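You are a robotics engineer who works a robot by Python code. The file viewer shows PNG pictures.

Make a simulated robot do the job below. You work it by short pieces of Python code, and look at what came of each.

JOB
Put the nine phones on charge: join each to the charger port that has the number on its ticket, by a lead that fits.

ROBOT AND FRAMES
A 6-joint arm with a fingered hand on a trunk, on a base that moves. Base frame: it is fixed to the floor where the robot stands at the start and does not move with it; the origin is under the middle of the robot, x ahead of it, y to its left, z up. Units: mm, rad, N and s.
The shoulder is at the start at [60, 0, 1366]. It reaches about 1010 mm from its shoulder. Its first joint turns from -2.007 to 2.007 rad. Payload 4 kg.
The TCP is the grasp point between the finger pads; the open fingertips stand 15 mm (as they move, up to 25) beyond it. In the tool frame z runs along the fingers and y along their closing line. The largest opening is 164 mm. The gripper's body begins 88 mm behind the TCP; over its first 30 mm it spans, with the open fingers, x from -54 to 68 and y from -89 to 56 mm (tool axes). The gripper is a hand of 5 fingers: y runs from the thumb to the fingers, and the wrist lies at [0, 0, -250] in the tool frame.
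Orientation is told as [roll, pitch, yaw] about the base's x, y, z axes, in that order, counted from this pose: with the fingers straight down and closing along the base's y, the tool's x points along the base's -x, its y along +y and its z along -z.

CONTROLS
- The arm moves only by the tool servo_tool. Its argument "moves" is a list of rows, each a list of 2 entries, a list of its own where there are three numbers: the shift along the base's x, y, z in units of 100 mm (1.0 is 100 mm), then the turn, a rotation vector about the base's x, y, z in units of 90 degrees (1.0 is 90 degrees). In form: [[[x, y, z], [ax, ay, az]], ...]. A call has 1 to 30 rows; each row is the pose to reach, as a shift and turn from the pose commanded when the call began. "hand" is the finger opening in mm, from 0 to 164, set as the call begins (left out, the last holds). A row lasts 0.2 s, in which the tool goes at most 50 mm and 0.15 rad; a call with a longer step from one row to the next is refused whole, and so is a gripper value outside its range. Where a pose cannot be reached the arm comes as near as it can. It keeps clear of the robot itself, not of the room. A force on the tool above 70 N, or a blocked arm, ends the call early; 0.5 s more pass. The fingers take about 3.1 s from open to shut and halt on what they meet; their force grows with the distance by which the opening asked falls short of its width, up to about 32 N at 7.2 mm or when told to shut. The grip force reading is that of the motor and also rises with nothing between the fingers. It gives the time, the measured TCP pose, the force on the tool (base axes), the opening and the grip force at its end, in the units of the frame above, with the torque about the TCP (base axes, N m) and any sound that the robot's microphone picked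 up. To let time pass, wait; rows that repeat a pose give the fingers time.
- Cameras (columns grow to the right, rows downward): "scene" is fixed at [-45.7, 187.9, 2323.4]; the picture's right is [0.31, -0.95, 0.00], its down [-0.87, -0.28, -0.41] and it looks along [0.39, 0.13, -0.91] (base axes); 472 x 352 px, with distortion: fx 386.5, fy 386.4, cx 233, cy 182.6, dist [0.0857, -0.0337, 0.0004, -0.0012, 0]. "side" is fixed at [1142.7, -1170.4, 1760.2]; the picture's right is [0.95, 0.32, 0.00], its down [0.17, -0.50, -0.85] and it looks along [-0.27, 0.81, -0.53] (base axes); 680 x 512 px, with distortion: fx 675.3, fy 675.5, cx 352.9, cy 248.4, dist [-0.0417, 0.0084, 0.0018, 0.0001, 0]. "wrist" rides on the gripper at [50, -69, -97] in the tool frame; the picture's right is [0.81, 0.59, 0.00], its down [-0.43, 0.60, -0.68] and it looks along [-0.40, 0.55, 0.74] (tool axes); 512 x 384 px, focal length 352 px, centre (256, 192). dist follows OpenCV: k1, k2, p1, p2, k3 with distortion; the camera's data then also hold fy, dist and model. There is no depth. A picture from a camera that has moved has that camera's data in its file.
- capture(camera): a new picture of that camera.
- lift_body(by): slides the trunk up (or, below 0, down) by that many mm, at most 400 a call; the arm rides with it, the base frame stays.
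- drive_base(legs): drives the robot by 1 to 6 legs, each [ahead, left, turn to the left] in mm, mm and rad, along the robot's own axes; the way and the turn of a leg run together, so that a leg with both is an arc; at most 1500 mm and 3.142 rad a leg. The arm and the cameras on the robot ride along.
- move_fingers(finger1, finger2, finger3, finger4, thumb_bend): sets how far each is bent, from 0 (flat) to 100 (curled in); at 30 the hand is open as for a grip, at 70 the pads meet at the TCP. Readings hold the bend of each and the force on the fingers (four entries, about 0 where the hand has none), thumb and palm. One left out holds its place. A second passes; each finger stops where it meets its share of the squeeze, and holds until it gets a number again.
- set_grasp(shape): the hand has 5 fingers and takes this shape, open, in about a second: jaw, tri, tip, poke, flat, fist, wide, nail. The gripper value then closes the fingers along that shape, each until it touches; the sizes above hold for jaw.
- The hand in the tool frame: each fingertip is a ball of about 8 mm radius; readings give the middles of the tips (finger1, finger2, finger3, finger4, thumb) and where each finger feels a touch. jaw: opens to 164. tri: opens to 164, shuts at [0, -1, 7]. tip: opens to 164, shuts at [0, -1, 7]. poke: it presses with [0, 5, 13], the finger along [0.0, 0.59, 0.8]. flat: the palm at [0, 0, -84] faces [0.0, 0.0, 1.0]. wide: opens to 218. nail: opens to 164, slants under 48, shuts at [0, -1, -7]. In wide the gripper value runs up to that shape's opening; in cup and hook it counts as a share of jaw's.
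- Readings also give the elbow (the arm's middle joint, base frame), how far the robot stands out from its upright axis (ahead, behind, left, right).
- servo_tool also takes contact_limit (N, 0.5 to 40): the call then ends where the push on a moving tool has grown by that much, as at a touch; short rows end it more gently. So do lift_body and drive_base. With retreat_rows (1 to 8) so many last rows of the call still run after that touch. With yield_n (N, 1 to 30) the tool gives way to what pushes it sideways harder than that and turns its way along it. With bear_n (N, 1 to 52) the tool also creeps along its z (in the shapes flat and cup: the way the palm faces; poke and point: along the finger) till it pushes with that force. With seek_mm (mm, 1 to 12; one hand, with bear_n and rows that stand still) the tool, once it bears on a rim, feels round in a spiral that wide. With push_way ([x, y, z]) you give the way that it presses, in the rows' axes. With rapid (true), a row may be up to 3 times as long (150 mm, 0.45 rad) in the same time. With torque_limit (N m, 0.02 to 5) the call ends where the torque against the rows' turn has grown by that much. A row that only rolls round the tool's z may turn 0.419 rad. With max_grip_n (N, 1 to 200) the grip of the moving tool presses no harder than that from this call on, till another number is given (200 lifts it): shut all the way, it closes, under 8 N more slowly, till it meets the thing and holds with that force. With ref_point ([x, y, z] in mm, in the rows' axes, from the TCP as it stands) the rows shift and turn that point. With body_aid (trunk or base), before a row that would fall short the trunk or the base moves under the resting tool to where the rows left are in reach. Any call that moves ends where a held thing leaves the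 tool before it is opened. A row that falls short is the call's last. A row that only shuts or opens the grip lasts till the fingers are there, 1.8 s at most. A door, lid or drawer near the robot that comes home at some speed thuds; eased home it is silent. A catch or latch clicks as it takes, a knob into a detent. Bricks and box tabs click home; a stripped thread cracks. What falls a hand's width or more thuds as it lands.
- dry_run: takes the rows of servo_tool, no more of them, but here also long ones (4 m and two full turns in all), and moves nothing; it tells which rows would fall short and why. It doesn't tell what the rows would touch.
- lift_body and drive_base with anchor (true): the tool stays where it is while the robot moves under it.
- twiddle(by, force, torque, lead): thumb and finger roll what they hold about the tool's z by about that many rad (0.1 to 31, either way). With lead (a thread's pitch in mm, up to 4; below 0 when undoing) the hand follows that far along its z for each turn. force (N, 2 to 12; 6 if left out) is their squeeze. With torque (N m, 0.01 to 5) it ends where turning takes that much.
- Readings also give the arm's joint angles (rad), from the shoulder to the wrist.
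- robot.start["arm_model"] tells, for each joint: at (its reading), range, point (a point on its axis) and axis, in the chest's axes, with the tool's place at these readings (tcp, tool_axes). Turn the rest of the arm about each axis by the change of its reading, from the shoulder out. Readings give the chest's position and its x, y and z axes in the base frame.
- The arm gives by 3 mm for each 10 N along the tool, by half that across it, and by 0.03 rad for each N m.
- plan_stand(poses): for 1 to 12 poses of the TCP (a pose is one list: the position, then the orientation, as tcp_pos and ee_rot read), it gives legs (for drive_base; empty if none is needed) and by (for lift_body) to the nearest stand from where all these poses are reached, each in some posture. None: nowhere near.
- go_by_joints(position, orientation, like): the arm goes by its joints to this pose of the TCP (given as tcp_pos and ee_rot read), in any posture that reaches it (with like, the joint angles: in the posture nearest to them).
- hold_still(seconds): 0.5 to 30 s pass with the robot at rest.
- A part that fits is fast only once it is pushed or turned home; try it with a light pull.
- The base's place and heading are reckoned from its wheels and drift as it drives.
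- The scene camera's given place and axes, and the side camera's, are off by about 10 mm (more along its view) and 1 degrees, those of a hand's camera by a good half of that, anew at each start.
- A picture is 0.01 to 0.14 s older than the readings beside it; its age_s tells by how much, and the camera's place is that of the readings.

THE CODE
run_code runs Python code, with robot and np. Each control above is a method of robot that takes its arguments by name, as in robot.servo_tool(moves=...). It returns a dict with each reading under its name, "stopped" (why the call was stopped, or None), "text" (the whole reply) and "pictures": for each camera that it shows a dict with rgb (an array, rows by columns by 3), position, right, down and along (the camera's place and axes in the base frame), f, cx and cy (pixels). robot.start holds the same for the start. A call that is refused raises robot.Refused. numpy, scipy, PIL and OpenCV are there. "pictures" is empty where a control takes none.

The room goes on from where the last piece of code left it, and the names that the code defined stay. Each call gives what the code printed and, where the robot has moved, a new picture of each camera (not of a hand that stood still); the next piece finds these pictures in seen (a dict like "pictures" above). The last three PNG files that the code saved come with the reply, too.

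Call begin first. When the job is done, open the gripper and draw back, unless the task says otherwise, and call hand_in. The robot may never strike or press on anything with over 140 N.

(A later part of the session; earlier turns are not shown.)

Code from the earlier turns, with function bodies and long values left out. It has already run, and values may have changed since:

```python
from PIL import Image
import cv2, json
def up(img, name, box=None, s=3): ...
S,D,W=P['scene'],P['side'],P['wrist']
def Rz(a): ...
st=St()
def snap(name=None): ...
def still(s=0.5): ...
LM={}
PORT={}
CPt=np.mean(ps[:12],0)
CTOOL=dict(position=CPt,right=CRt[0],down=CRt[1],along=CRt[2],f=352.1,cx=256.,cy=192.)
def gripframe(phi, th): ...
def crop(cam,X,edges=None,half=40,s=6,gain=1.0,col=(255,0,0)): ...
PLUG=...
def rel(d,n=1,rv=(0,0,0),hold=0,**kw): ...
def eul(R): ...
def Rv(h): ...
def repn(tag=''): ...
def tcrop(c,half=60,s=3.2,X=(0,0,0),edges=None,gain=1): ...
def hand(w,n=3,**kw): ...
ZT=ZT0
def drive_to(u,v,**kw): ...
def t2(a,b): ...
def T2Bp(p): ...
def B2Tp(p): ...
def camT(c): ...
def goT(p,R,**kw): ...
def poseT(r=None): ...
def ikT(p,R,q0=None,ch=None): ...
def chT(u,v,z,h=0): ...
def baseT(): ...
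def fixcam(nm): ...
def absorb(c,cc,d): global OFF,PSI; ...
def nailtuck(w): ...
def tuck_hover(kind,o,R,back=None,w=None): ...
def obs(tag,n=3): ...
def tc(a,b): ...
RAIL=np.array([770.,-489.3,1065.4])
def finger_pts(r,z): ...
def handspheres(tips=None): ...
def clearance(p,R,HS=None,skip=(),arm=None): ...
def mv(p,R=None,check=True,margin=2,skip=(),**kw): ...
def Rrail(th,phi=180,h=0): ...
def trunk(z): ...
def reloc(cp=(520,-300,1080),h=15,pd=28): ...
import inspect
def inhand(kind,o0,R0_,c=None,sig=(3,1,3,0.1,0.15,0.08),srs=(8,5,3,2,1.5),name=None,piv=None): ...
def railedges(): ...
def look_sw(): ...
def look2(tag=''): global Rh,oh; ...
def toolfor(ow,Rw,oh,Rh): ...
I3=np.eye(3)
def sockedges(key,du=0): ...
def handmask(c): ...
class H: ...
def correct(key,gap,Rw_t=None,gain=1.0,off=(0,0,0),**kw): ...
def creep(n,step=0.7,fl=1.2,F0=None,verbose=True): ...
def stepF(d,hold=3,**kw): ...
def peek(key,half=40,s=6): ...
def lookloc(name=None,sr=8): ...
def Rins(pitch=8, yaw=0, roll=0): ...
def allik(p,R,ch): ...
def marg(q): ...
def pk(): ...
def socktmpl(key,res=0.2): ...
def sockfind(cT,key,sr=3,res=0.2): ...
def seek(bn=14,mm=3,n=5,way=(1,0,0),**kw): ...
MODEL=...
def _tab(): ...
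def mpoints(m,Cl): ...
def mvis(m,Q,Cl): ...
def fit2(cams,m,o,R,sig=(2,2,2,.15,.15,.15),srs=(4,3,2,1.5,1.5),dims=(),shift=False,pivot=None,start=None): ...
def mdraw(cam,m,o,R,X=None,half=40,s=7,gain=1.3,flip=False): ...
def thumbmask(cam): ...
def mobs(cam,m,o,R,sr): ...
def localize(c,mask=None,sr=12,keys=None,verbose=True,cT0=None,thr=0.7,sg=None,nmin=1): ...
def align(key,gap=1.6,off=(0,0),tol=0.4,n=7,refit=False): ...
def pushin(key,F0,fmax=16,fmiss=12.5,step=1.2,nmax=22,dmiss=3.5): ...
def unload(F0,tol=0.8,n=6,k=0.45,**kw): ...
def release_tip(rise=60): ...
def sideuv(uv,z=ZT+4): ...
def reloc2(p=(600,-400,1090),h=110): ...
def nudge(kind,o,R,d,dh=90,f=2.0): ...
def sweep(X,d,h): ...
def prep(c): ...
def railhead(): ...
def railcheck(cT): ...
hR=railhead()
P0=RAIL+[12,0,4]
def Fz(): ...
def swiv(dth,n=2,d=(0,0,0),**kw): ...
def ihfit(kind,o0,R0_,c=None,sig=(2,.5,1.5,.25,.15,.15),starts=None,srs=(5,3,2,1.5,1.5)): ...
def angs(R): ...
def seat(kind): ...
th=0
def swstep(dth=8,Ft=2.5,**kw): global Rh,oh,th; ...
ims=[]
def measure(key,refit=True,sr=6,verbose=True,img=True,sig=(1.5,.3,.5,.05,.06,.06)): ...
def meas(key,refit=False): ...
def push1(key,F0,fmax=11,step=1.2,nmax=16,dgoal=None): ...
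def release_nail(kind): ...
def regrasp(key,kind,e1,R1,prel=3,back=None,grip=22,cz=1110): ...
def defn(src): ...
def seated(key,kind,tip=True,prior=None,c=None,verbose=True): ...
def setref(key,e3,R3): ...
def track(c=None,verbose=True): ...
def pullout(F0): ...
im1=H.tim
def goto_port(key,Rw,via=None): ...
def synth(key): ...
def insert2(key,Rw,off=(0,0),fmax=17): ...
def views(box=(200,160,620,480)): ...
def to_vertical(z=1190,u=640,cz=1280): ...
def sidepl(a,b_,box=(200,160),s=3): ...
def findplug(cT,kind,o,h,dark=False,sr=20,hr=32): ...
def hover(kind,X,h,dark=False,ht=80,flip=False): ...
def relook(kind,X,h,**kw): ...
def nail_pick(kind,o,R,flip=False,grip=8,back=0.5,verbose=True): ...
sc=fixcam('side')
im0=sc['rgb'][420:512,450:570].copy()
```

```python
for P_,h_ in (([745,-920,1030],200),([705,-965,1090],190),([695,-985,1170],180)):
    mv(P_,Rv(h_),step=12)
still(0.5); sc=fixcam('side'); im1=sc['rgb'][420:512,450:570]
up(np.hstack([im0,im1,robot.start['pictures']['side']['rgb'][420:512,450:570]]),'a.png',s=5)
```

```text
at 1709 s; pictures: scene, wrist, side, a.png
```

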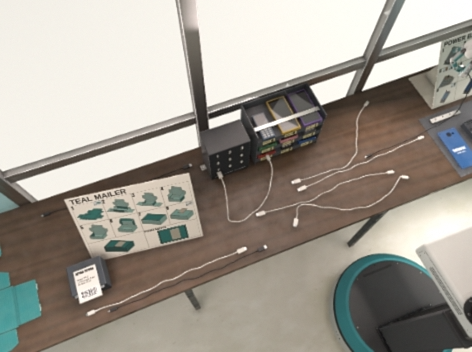

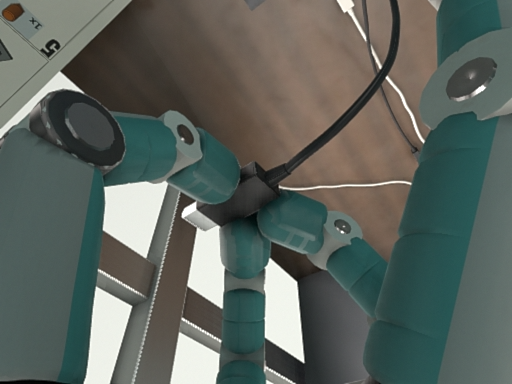

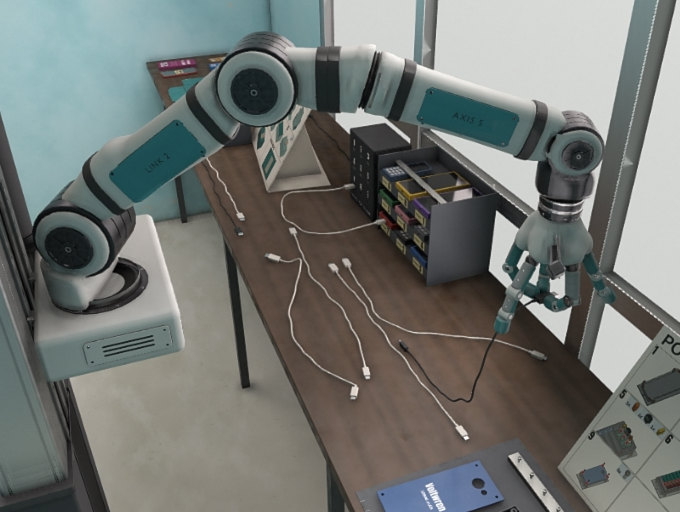

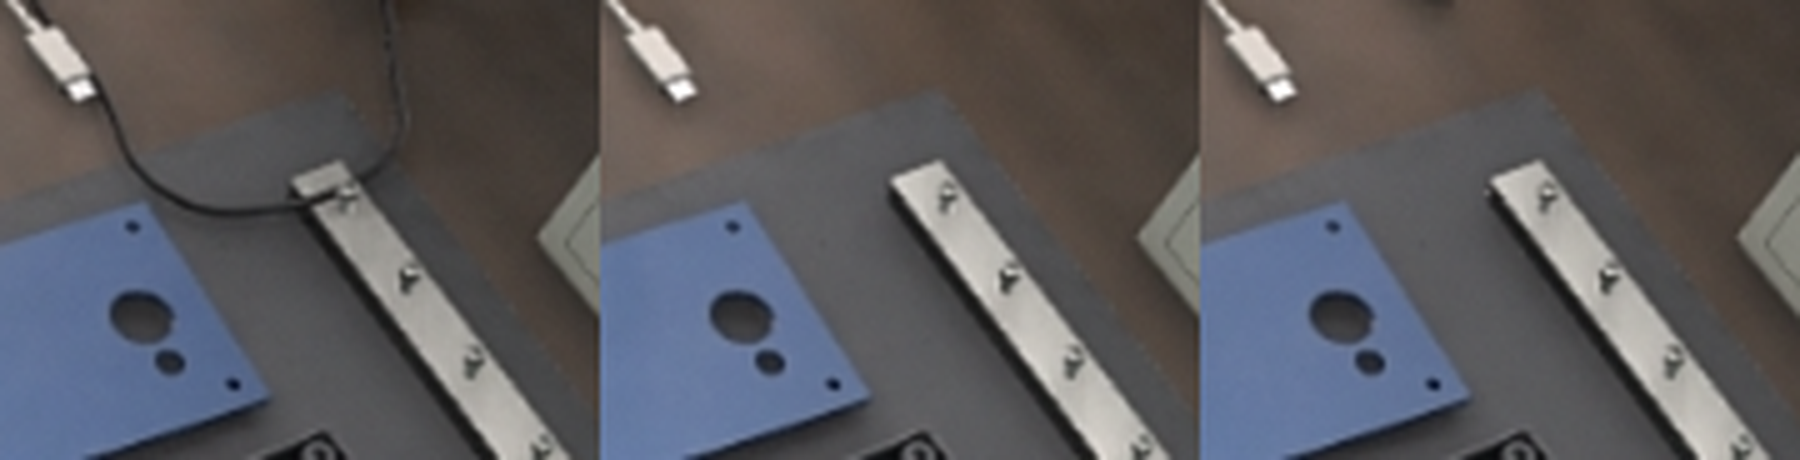

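```python
for P_,h_ in (([730,-900,1130],190),([775,-820,1040],210),([795,-770,950],225),([795,-765,885],228)):
    mv(P_,Rv(h_),step=15)
still(0.5); views((200,130,680,480)); print(st.r['joint angles'])
```

```text
[0.089, 1.339, 0.0, 0.798, 0.0, 1.005, -2.503]
at 1718 s; pictures: scene, wrist, side, side.png, scene.png
```

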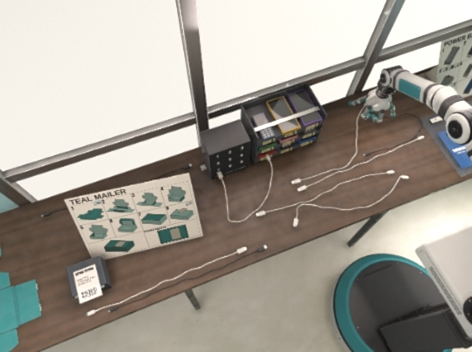

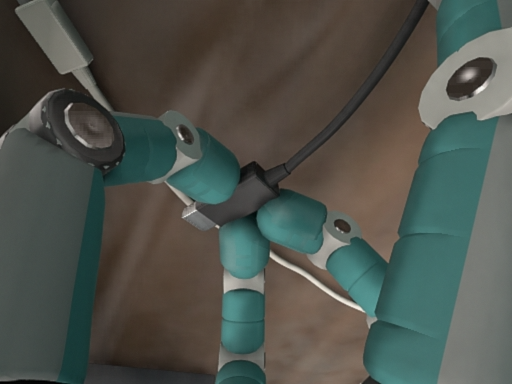

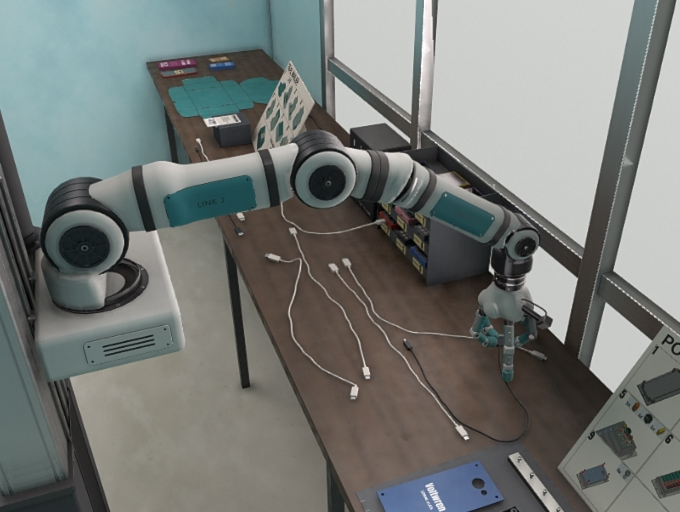

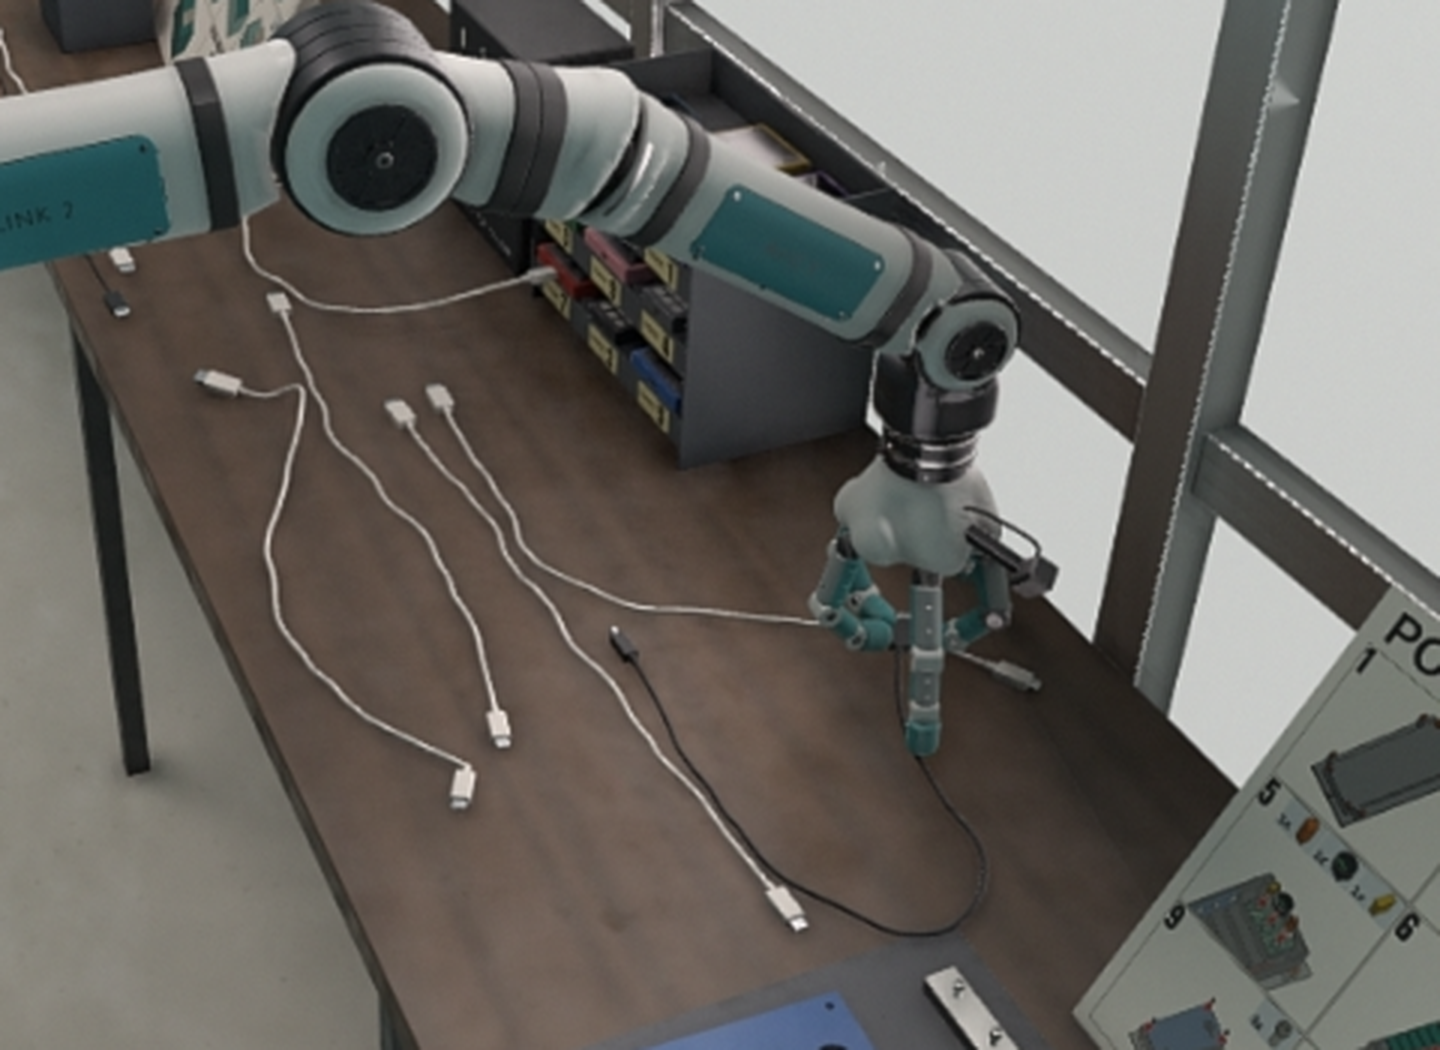

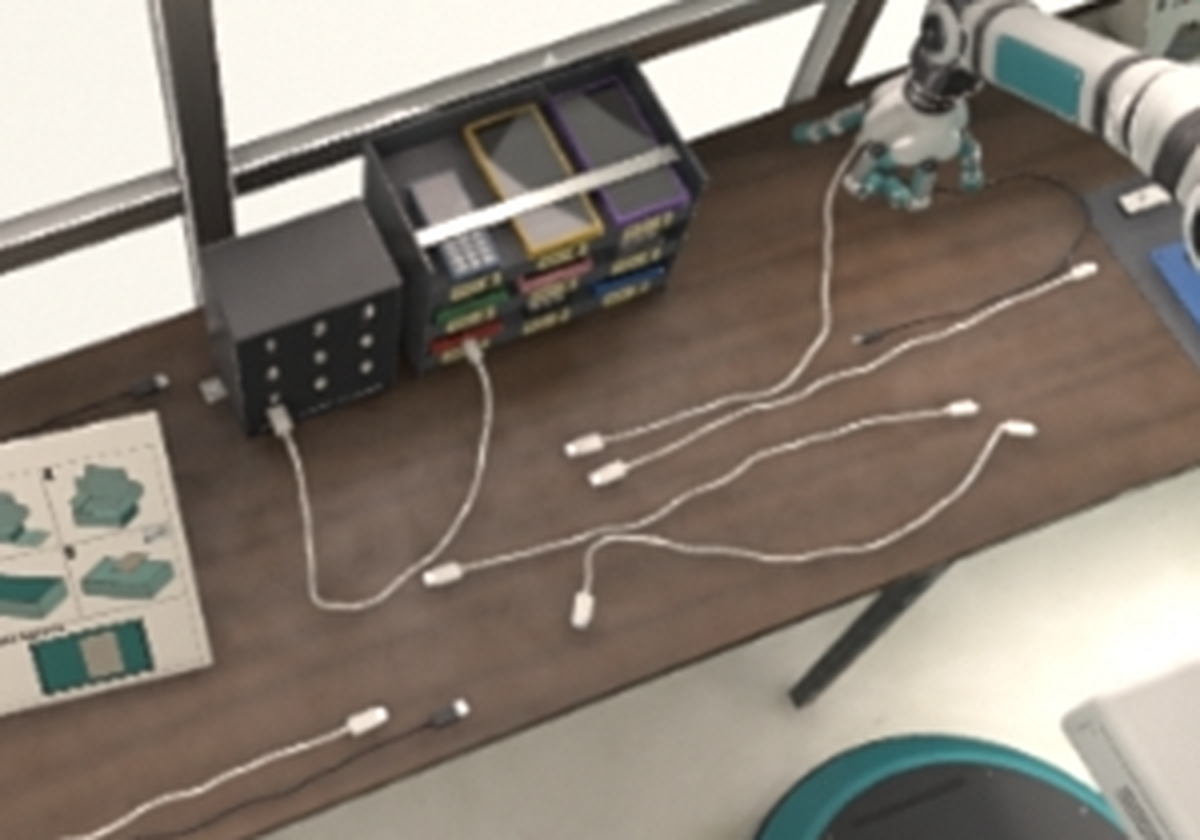

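```python
def laydown(kind):
    p,R=poseT(); rel([0,0,ZT+14-p[2]],3,hold=1); rel([0,0,-11],3,hold=1,contact_limit=1.5); z=poseT()[0][2]-ZT
    hand(round(MODEL[kind]['w']+14),6); rel([0,0,50],4,hold=1); hand(70,2,max_grip_n=200); print('laid at',round(z,1))
laydown('A'); X,h=sidepl((634,660),(612,628),box=(200,130)); print(X,h)
mv([720,-720,1020],Rv(150)); o,R=hover('B',X,h); Image.fromarray(H.im).save('ih.png')
oa,Ra,m,info=fit2([H.cT],MODEL['B']|dict(r=1.0),o,Rz(np.radians(eul(R)[2])),sig=(2,2,.05,.005,.005,.1),dims=('L','w','h','r1','r2'),srs=(3,2,1.5,1.5)); print({k:round(float(v),2) for k,v in m.items()},info['n'],info['rms'],info['score'])
Image.fromarray(np.hstack([crop(H.cT,o-8*R[:,0],None,40,8,1.5),mdraw(H.cT,m,oa,Ra,half=40,s=8,gain=1.5)])).save('a.png')
```

```text
laid at 12.1
[ 633.69 -670.06  855.3 ] 89.22006029997009
plug [ 639.  -659.1  854.7] 85.5 96 0.72 37.1
{'L': 23.43, 'w': 9.97, 'h': 8.91, 'r': 1.0, 'l': 9.0, 'mw': 4.0, 'mh': 4.0, 'mr': 1.95, 'rl': 9.0, 'r1': 2.74, 'r2': 1.72} 90 0.51 57.8
at 1732 s; pictures: scene, wrist, side, ih.png, a.png
```

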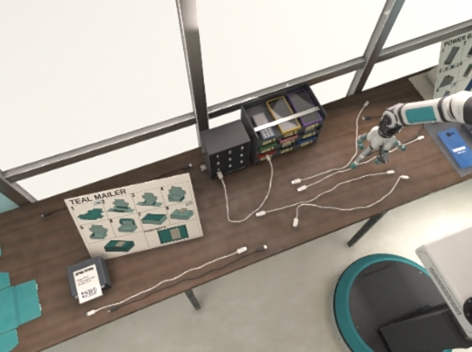

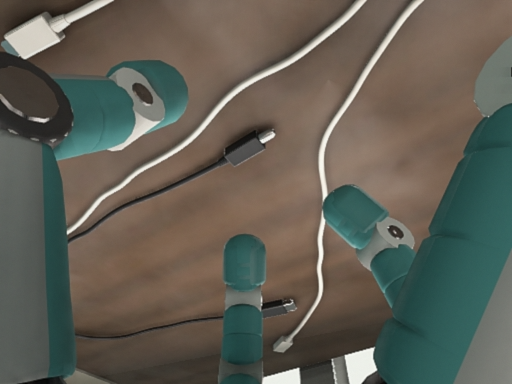

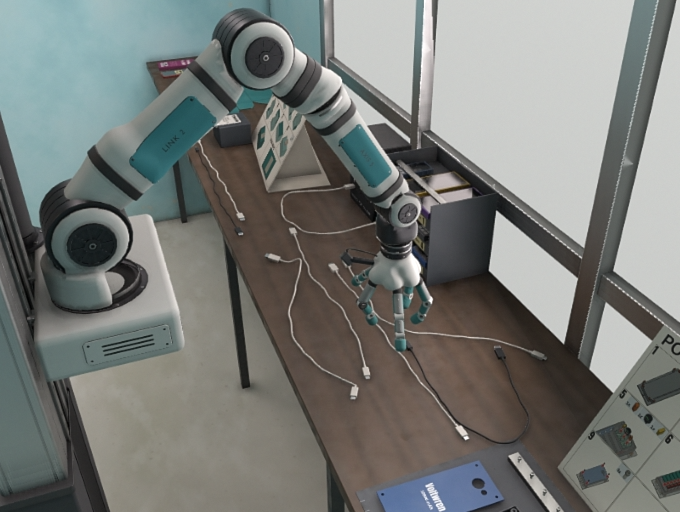

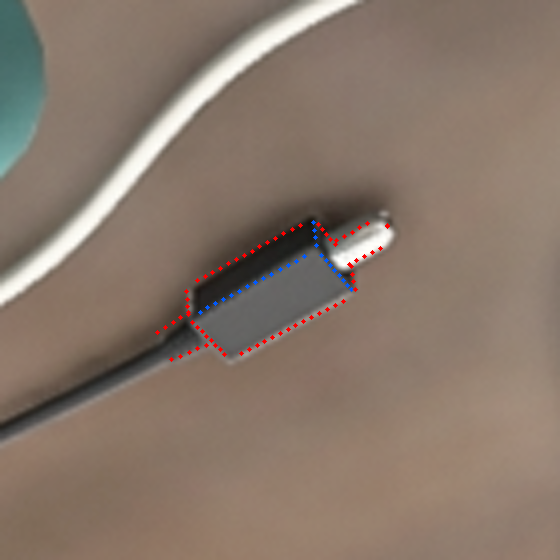

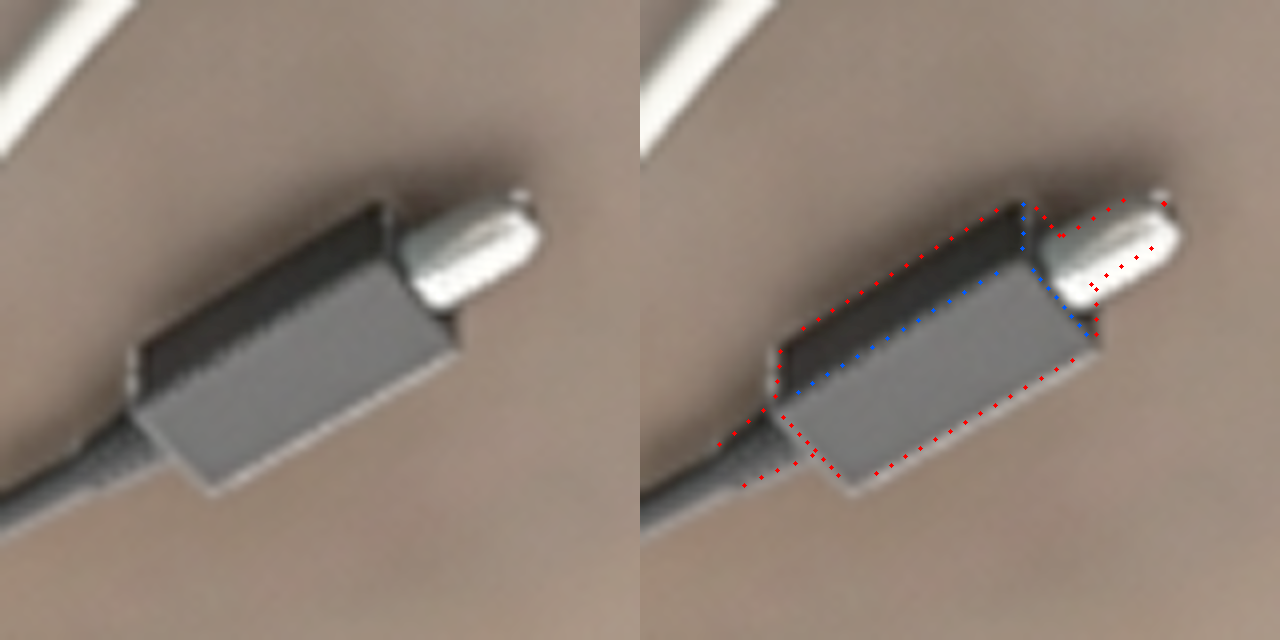

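```python
MODEL['B']=dict(L=24.,w=10.2,h=10.,r=0.9,l=9.,mw=5.5,mh=5.5,mr=2.7,rl=9.,r1=3.0,r2=1.9); PLUG['B']=dict(L=24,w=10.2,h=10,l=9,mw=5.5,mh=5.5)
o,R=relook('B',o-12*R[:,0],eul(R)[2],sr=6,hr=8); im0=H.im
ok=nail_pick('B',o,R); print(ok); H.kind='B'
if ok:
    rel([0,0,100],5); mv([650,-600,1090],Rv(100)); 
    def drive_anchor(u,v):
        drive_to(u,v,anchor=True); b=baseT(); print('base',b,st.r['stopped'] or '')
    drive_anchor(15,-489); cc=reloc2((650,-480,1100),110); repn()
    oh,Rh,info=ihfit('B',[12.5,-1.4,-4],gripframe(0,0),sig=(3,.3,2,.1,.1,.05),srs=(6,4,3,2,1.5)); print(oh,angs(Rh),info['score']); Image.fromarray(np.hstack([cv2.resize(im0,(480,480)),H.im])).save('ih.png')
```

```text
plug [ 637.6 -657.5  856.3] 89.0 91 0.65 41.4
picked p [ 636.96 -669.97  874.4 ] w 9.4 gf 8.0 ff [0.0, 4.1, 4.4, 0.0, 7.7, 0.1] F [0.08 0.11 0.13] tips [7.7, 10.3, -6.3] [-7.3, 11.2, -7.0] [0.0, -12.1, -8.1] [[7.4, 4.7, -3.7], [-6.9, 6.2, -5.9], [0.4, -6.1, -5.7]] 
True
base [  15.53 -492.44    0.  ] 
  loc ['t4', 'td4', 'td2', 't5', 'td5', 'tt4', 's5'] rms 0.1 d [-3.01  0.63  0.24] [ 0.01 -0.03  0.07]
 p [ 645.64 -480.88 1100.02] w 8.8 gf 8.3 ff [0.0, 4.7, 5.0, 0.0, 9.0, 0.1] F [ 0.37 -0.31  0.09] tips [9.0, 11.4, -6.5] [-7.2, 11.6, -7.5] [-0.2, -11.6, -7.0] [[6.6, 4.3, -4.9], [-6.9, 5.8, -4.4], [-0.3, -7.3, -6.3]] 
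[10.29  0.38 -3.31] th -1 yaw 2 roll -0 30.5
at 1753 s; pictures: scene, wrist, side, ih.png
```

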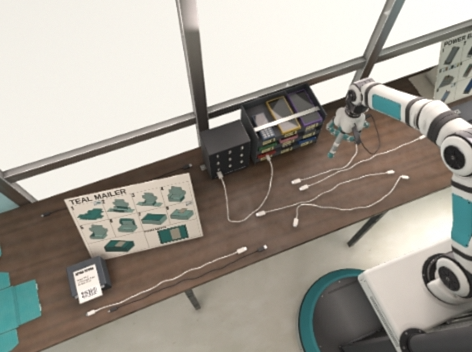

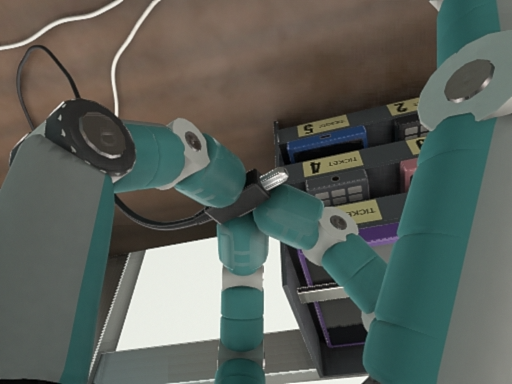

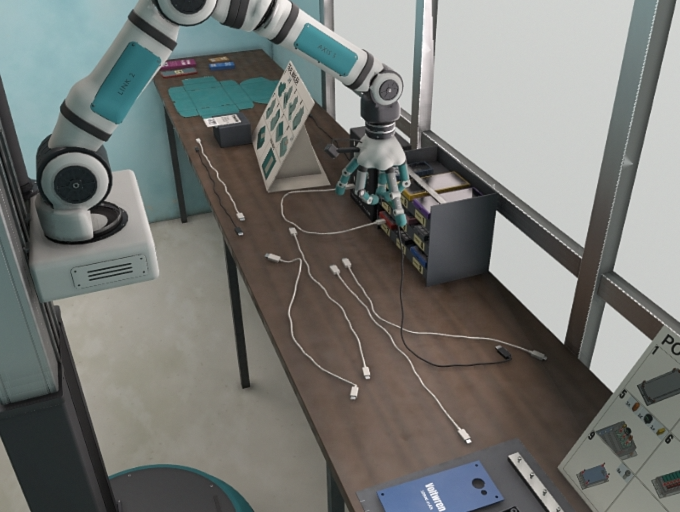

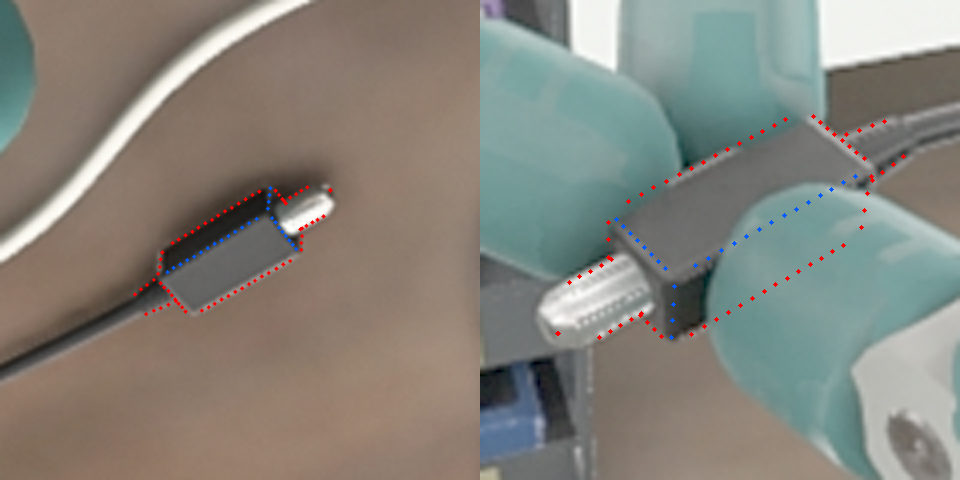

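```python
c=snap(); ct=prep(CTOOL|{'rgb':c['rgb']})
oa,Ra,m,info=fit2([ct],MODEL['B']|dict(l=10.5),oh,Rh,sig=(2,.1,1,.03,.1,.05),dims=('L','h','l','r1','r2'),srs=(3,2,1.5,1.5)); print({k:round(float(v),2) for k,v in m.items()},info['score'],oa)
MODEL['B']|=dict(l=10.3,L=round(float(m['L']),1),r1=round(float(m['r1']),1),r2=round(float(m['r2']),1)); oh,Rh=oa,Ra
def to_rail():
    global hR,P0,oh,Rh,th,ims
    kind=H.kind; m=MODEL[kind]; hR=railhead(); p=poseT()[0]
    mv([min(p[0],700),p[1],max(p[2],1110)],Rv(hR)); mv([720,-489,1112],Rv(hR)); P0=RAIL+[m['L']/2-1.5,0,m['h']/2]
    mv(P0+[0,0,14]-Rv(hR)@np.array([0,-1.2,-3.5]),Rv(hR),skip=('wallR',)); still(0.7)
    oh,Rh,info=ihfit(kind,[m['L']/2+.5,-1.0,-m['h']/2+.5],gripframe(0,0),sig=(3,.3,2,.1,.1,.05),srs=(6,4,3,2,1.5),starts=[np.zeros(6),[-2.5,0,0,0,0,0],[2.5,0,0,0,0,0]]); print('over rail',oh.round(1),angs(Rh),info['score'])
    if st.r['finger forces'][4]<2: raise RuntimeError('lost')
    P0[0]=RAIL[0]+min(m['L']-oh[0]-0.5,13); seat(kind); ims=[]; th=0
    oh,Rh,info=ihfit(kind,oh+[0,0,-2],gripframe(0,0)); print('  ',oh.round(1),angs(Rh),info['score']); ims.append(H.im); rel([0,0,0.8],1,hold=2,max_grip_n=4); H.g=4
def swivel(goal,thmax=70):
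    while th<thmax-0.5:
        t_now=np.degrees(np.arctan2(Rh[2,0],Rh[0,0]))
        if t_now>=goal: break
        ff=st.r['finger forces'][4]; H.g=min(H.g+2,9) if ff<2.3 else (max(H.g-1,3) if ff>6.5 else H.g)
        swstep(min(8,thmax-th),Ft=2.5,max_grip_n=H.g)
        if st.r['finger forces'][4]<0.5 and st.r['finger forces'][1]<0.5: print('no hold'); break
    Image.fromarray(np.hstack([ims[0]]+ims[-3:])).save('ih.png')
to_rail(); swivel(50)
```

```text
{'L': 24.52, 'w': 10.2, 'h': 8.23, 'r': 0.9, 'l': 9.99, 'mw': 5.5, 'mh': 5.5, 'mr': 2.7, 'rl': 9.0, 'r1': 2.95, 'r2': 1.94} 38.7 [10.25  0.61 -2.9 ]
short 4.4 0.006
short 4.9 0.01
over rail [ 9.4  2.  -1.8] th -3 yaw 2 roll 3 22.1
seated p [ 785.37 -491.77 1064.82] w 10.5 gf 4.0 ff [0.0, 4.2, 3.3, 0.1, 6.6, 0.0] F [-0.33 -0.47  5.25] tips [6.8, 11.2, -7.8] [-6.7, 10.9, -8.2] [-1.1, -11.1, -8.1] [[6.3, 6.4, -8.0], [-7.4, 6.0, -7.9], [-0.2, -6.7, -7.6]] 
   [ 9.4  1.7 -4.1] th -2 yaw 2 roll 1 29.5
8 | th 6 yaw 2 roll -5 cen [-3.1  2.2 -4.1] sc 31.9 w 11.0 ff [0.1, 3.0, 2.9, 0.1, 5.4] F [-0.3  0.   3.4] b 20.0
16 | th 31 yaw -9 roll -4 cen [-2.8  2.5 -4.4] sc 29.4 w 10.5 ff [0.0, 3.5, 3.0, 0.0, 4.8] F [ 0.2 -0.1  2.3] b 20.0
24 | th 31 yaw -7 roll -6 cen [-2.7  2.5 -5.2] sc 31.4 w 10.5 ff [0.0, 4.2, 3.0, 0.0, 5.4] F [-0.2  0.2  2.2] b 20.0
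32 | th 26 yaw -1 roll -6 cen [-2.3  2.5 -6. ] sc 30.4 w 10.1 ff [0.1, 3.6, 2.9, 0.0, 4.7] F [ 0.1 -0.1  2. ] b 20.0
40 | th 29 yaw -0 roll -11 cen [-1.1  2.2 -7. ] sc 42.1 w 10.1 ff [0.0, 3.9, 2.6, 0.1, 5.2] F [1.  0.2 2.9] b 20.0
48 | th 38 yaw 2 roll -17 cen [ 0.1  1.8 -9. ] sc 35.8 w 10.0 ff [0.0, 3.2, 1.0, 0.0, 3.3] F [0.  0.2 0.4] b 18.0
56 | th 47 yaw 3 roll -19 cen [ 0.3  3.5 -7.8] sc 28.3 w 9.6 ff [0.1, 2.9, 0.5, 0.0, 2.6] F [0.  0.5 0.7] b 17.0
64 | th 51 yaw 6 roll -17 cen [ 1.2  3.  -8.1] sc 28.2 w 9.5 ff [0.0, 3.0, 0.0, 0.1, 2.5] F [-0.3  0.1  1.3] b 17.0
at 1779 s; pictures: scene, wrist, side, ih.png
```

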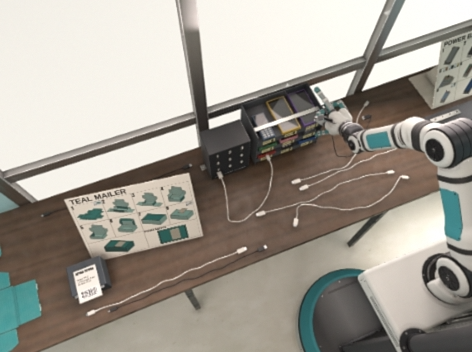

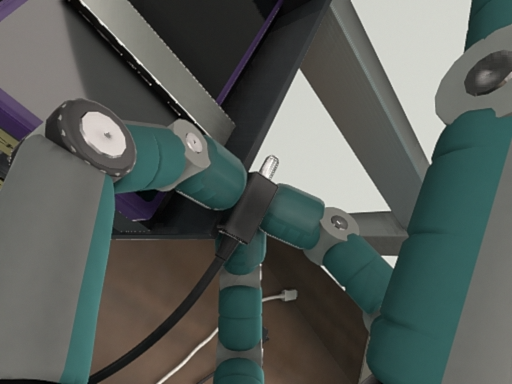

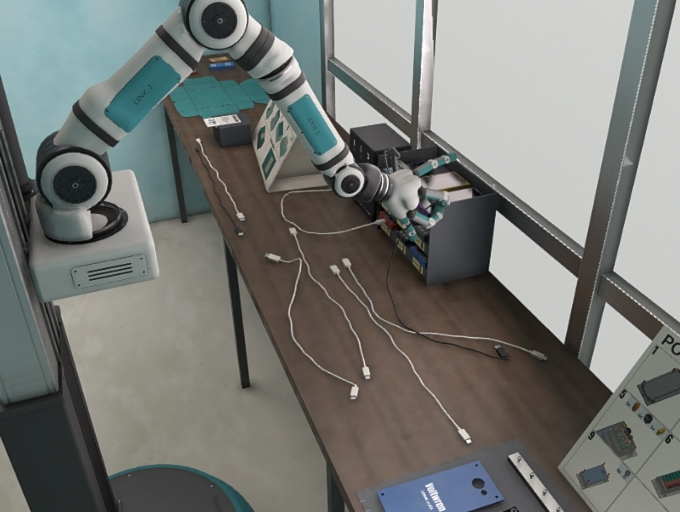

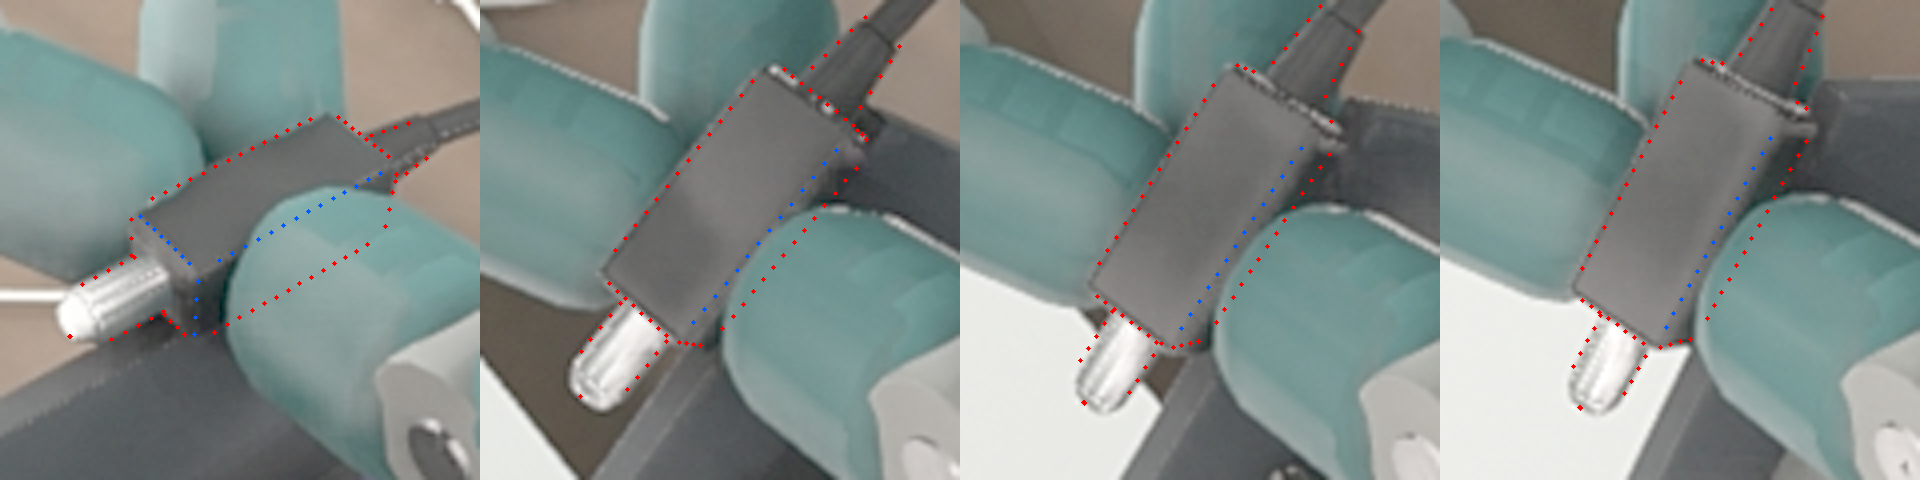

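```python
def liftoff(g=12):
    global oh,Rh
    rel([0,0,0],1,hold=3,max_grip_n=9); rel([-4,0,10],3,hold=2); rel([-45,0,5],3,hold=3,max_grip_n=g); repn('off')
    oh,Rh,info=ihfit(H.kind,oh,Rh); print('  ',oh.round(1),angs(Rh),info['score']); H.o,H.R=oh,Rh
liftoff(); c2=snap(); ct2=prep(CTOOL|{'rgb':c2['rgb']})
def toy(o,R,y,L): 
    cen=o-L/2*R[:,0]; r=cen-CPt; return o+r*(y-cen[1])/r[1]
for ct_,o_,R_ in((ct,oa,Ra),(ct2,oh,Rh)):
    m0=MODEL['B']|dict(L=23.5,w=10,h=9.5,l=10); o2,R2,m,info=fit2([ct_],m0,toy(o_,R_,0.0,24),R_,sig=(1,.02,.5,.05,.1,.05),dims=('L','w','h','l','mw','r1','r2'),srs=(3,2,1.5,1.5)); print({k:round(float(v),2) for k,v in m.items()},info['score'],o2-m['L']/2*R2[:,0],angs(R2))
Image.fromarray(np.hstack([tcrop(c2,50,7,X=o2-8*R2[:,0],gain=2),mdraw(ct2,m,o2,R2,half=50,s=7,gain=2)])[::-1,::-1]).save('ih.png')
```

```text
off p [ 740.08 -490.62 1079.82] w 7.4 gf 8.2 ff [0.1, 7.4, 2.6, 0.1, 6.6, 0.1] F [-0.17  0.1  -0.07] tips [7.1, 10.0, -6.9] [-7.5, 8.0, -9.8] [0.1, -9.6, -8.1] [[5.3, 6.0, -5.9], [-1.0, 7.6, -10.4], [2.3, -5.1, -7.7]] 
   [8.7 2.  0.9] th 54 yaw 4 roll -15 29.4
{'L': 23.91, 'w': 10.74, 'h': 8.33, 'r': 0.9, 'l': 9.84, 'mw': 5.7, 'mh': 5.5, 'mr': 2.7, 'rl': 9.0, 'r1': 2.92, 'r2': 1.86} 38.6 [-1.24 -0.   -4.23] th 2 yaw -0 roll 1
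{'L': 23.12, 'w': 10.81, 'h': 7.87, 'r': 0.9, 'l': 9.15, 'mw': 5.1, 'mh': 5.5, 'mr': 2.7, 'rl': 9.0, 'r1': 2.82, 'r2': 2.31} 37.4 [  4.21  -0.04 -12.35] th 52 yaw 7 roll -15
at 1783 s; pictures: scene, wrist, side, ih.png
```

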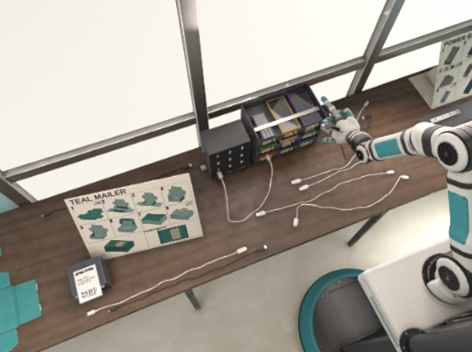

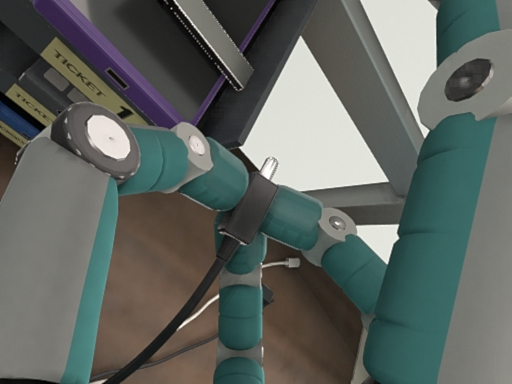

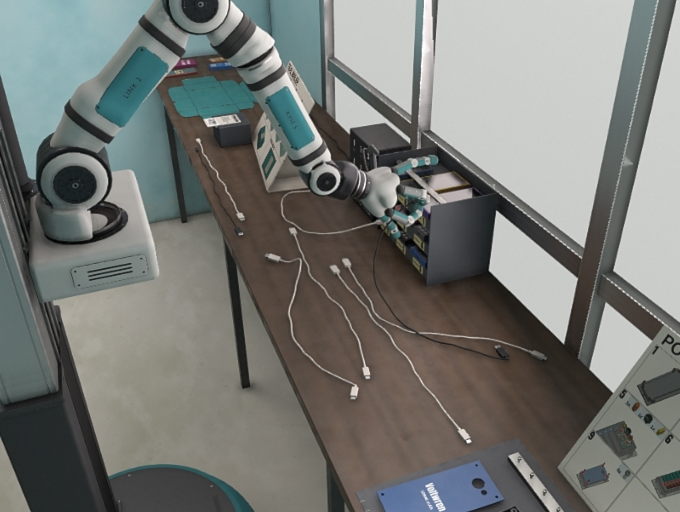

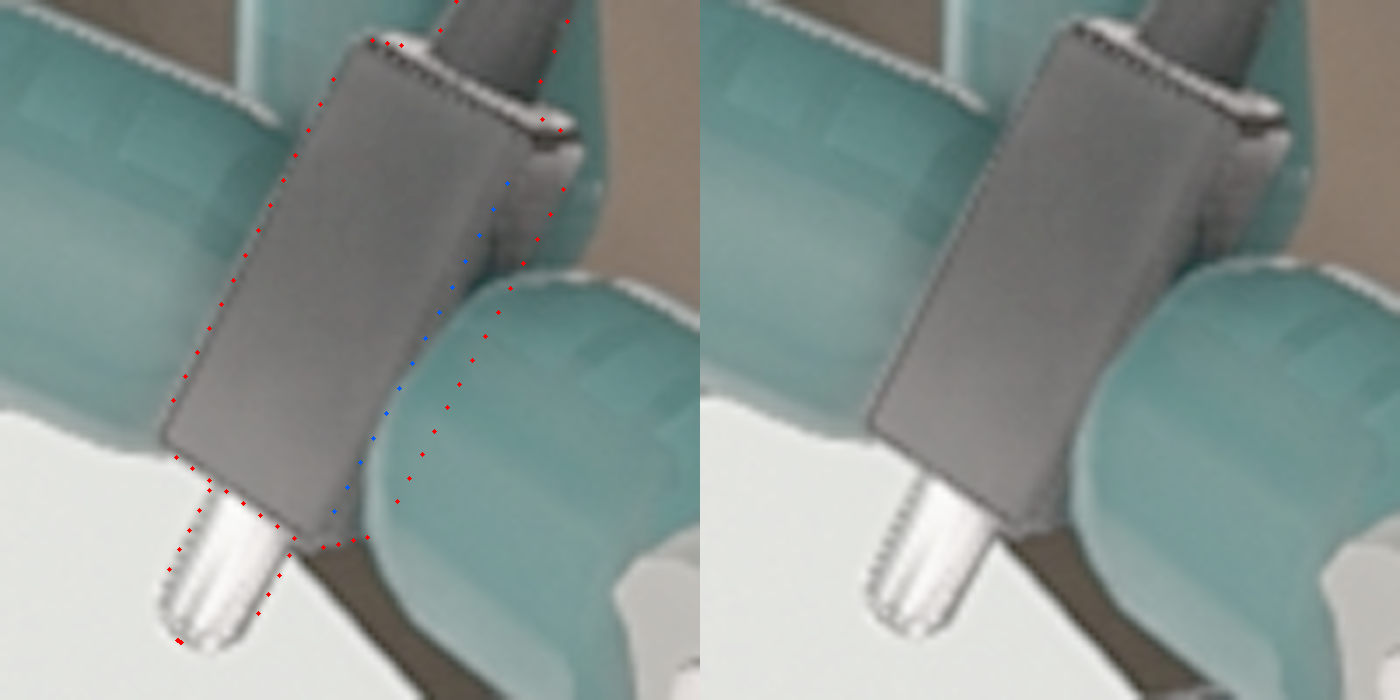

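```python
MODEL['B']|=dict(L=23.8,w=10.5,h=8.4,l=9.5,mw=5.3,mh=5.3,mr=2.6,r1=2.9,r2=1.95); PLUG['B']=dict(L=23.8,w=10.5,h=8.4,l=9.5,mw=5.3,mh=5.3)
oh,Rh,info=ihfit('B',toy(o2,R2,0.4,23.5),R2,c2,sig=(1.5,.1,.3,.1,.1,.1),srs=(3,2,1.5,1.5)); print(oh,oh-11.9*Rh[:,0],angs(Rh),info['score']); H.o,H.R=oh,Rh
def goto1(key):
    l=MODEL[H.kind]['l']; p,R=toolfor(PORT[key]-[l+20,0,0],I3,H.o,H.R); p0=poseT()[0]
    print('  clear',clearance(*toolfor(PORT[key]-[2.5,0,0],I3,H.o,H.R)))
    mv([705,p0[1]+np.clip(p[1]-p0[1],-90,90),1100],R); mv([705,p[1],1090],R); mv(p+[-15,0,15],R); mv(p+[0,0,4],R); still(0.7); H.d=None; measure(key,sr=8)
goto1('t6'); print(sockfind(H.cT,'t6')[:3]); Image.fromarray(H.im).save('ih.png')
```

```text
[10.84 -0.76 -2.69] [  3.8    0.41 -12.21] th 54 yaw 6 roll -18 30.2
  clear (0.9, 'rack', 'finger2.2')
  loc ['td6', 'p6', 'pd9', 'tt6'] rms 0.17 d [ 1.46  1.3  -0.18] [-0.06  0.06  0.09]
  ih [11.5  -0.68 -2.54] th 53 yaw 9 roll -18 65 25.5
  tip-socket [-18.48   0.12   5.26] eul [-0.53 -1.76  3.15]
(array([ 0. , -0.8,  0.4]), 0.42, 0.05)
at 1789 s; pictures: scene, wrist, side, ih.png
```

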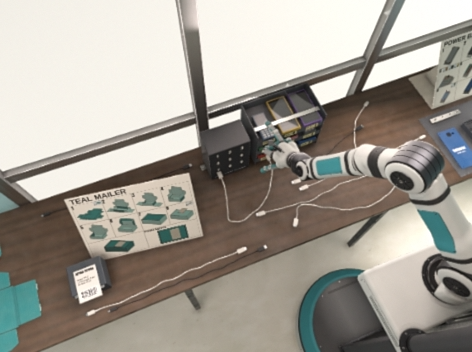

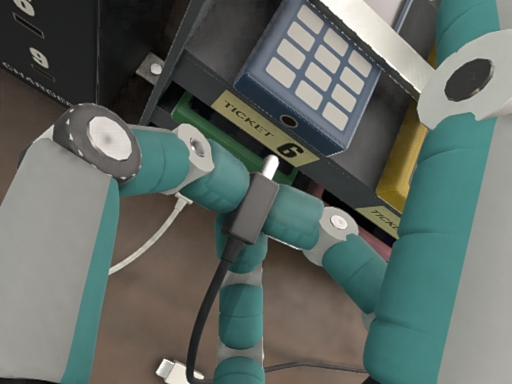

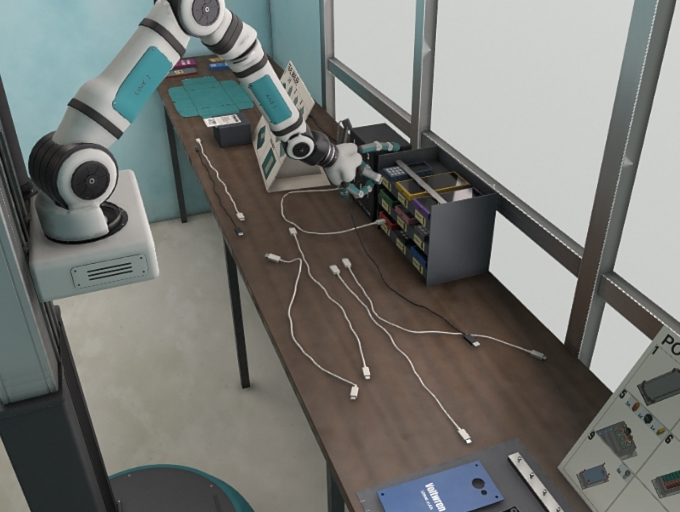

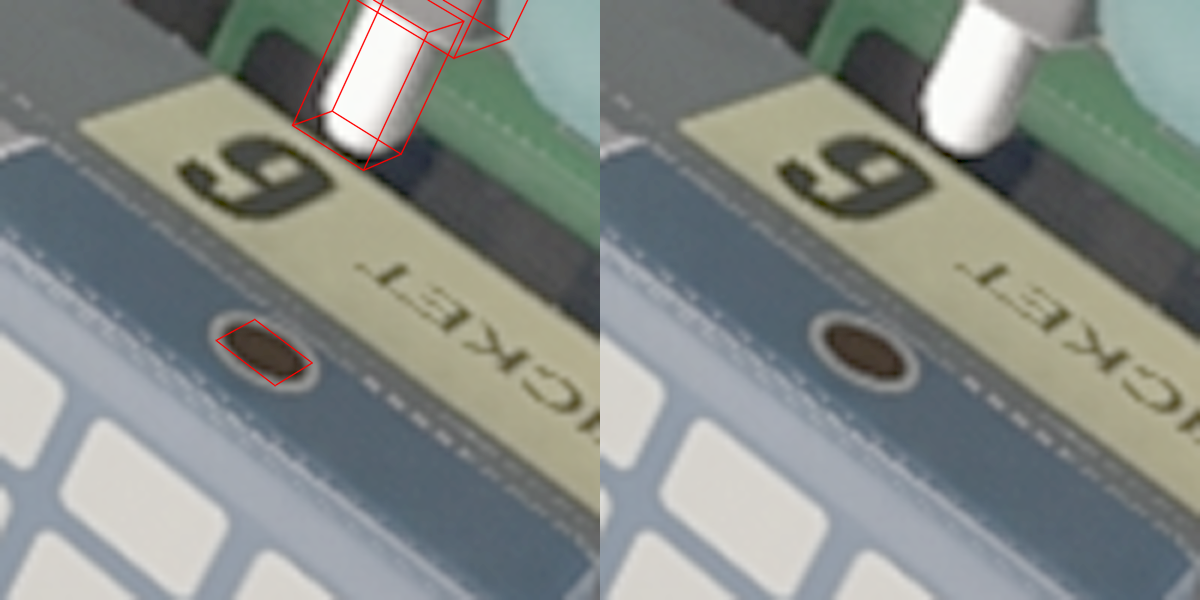

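```python
defn(inspect.getsource(synth).replace("((3.2,3.2) if","((4.4,4.4) if").replace("np.where(r<2.3,0,np.where(r<3.1,1,0.35))","np.where(r<3.0,0,np.where(r<3.8,1,0.4))"))
for k in '642': LM['s'+k]=synth('t'+k)
def insert1(key,fmax=12.5,dgoal=None,off=(0,0)):
    correct(key,5,gain=0.7,contact_limit=3); still(0.5); measure(key,sr=4,img=False); correct(key,3,gain=0.6); e=align(key,refit=True,off=off); still(0.5); H.F0=Fz(); print('  F0',H.F0.round(1),eul(H.Rw).round(1))
    e,F=push1(key,H.F0,fmax=7.5,dgoal=dgoal)
    if e[0]>1.8 and e[0]<(dgoal or MODEL[H.kind]['l']-1.5): ims0=H.ims; e,F=push1(key,H.F0,fmax=fmax,dgoal=dgoal,nmax=6); H.ims=ims0+H.ims
    Image.fromarray(np.hstack(H.ims[:1]+H.ims[-3:])).save('ih.png'); repn(); return e,F
e,F=insert1('t6',fmax=11,dgoal=6.5)
```

```text
loc ['t6', 's6'] rms 0.13 d [-0.24  0.76 -0.21] [0.01 0.   0.  ]
  ih [11.27 -0.64 -2.31] th 54 yaw 8 roll -18 69 26.4
  tip-socket [-5.02  1.47 -0.51] eul [0.57 1.36 0.97]
   align [[-2.5, -0.6, -1.1], [-2.1, -0.1, 0.9], [-0.3, 0.6, -0.3], [-2.7, -0.7, 0.3], [-1.0, 1.2, 0.4], [-1.9, -0.3, -0.5], [-2.8, -0.9, -0.2]]
  F0 [-0.2  0.1 -0.2] [ 0.6  2.6 -0.4]
   push -1.3,0.6,-1.5|1,6,-2|0.4,-0.1,-0.1  0.8,-0.2,0.5|2,7,-4|-0.7,-0.7,0.3  1.2,-0.2,-0.9|3,7,-4|-1.2,-1.1,-0.2  1.2,-0.5,-1.5|2,9,-3|-2.4,-0.7,-1.0  2.3,-0.4,-2.1|2,8,-3|-3.1,-1.0,-0.3  1.6,-1.4,-1.3|2,8,-2|-4.8,-0.9,-0.2  3.9,-1.6,-0.9|2,8,-1|-4.9,-0.9,-0.4  4.2,-0.7,-1.4|1,7,-2|-6.1,-1.2,0.0  3.3,-0.8,-2.0|1,7,-0|-6.8,-0.5,0.1  3.9,-0.7,-2.4|1,8,-1|-8.5,-0.1,-0.8
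   push 4.1,-0.8,-2.7|1,8,-2|-9.8,0.0,-1.0  5.1,-0.4,-1.1|1,7,-1|-11.2,-0.5,-1.1
 p [ 762.35 -249.26 1021.32] w 7.8 gf 12.1 ff [0.1, 12.6, 3.5, 0.1, 14.1, 0.0] F [-11.39  -0.31  -1.25] tips [7.2, 11.3, -7.8] [-4.7, 6.4, -10.0] [0.0, -8.9, -8.7] [[6.6, 6.3, -7.6], [-1.4, 4.9, -14.4], [1.7, -4.1, -8.6]]
at 1810 s; pictures: scene, wrist, side, ih.png
```

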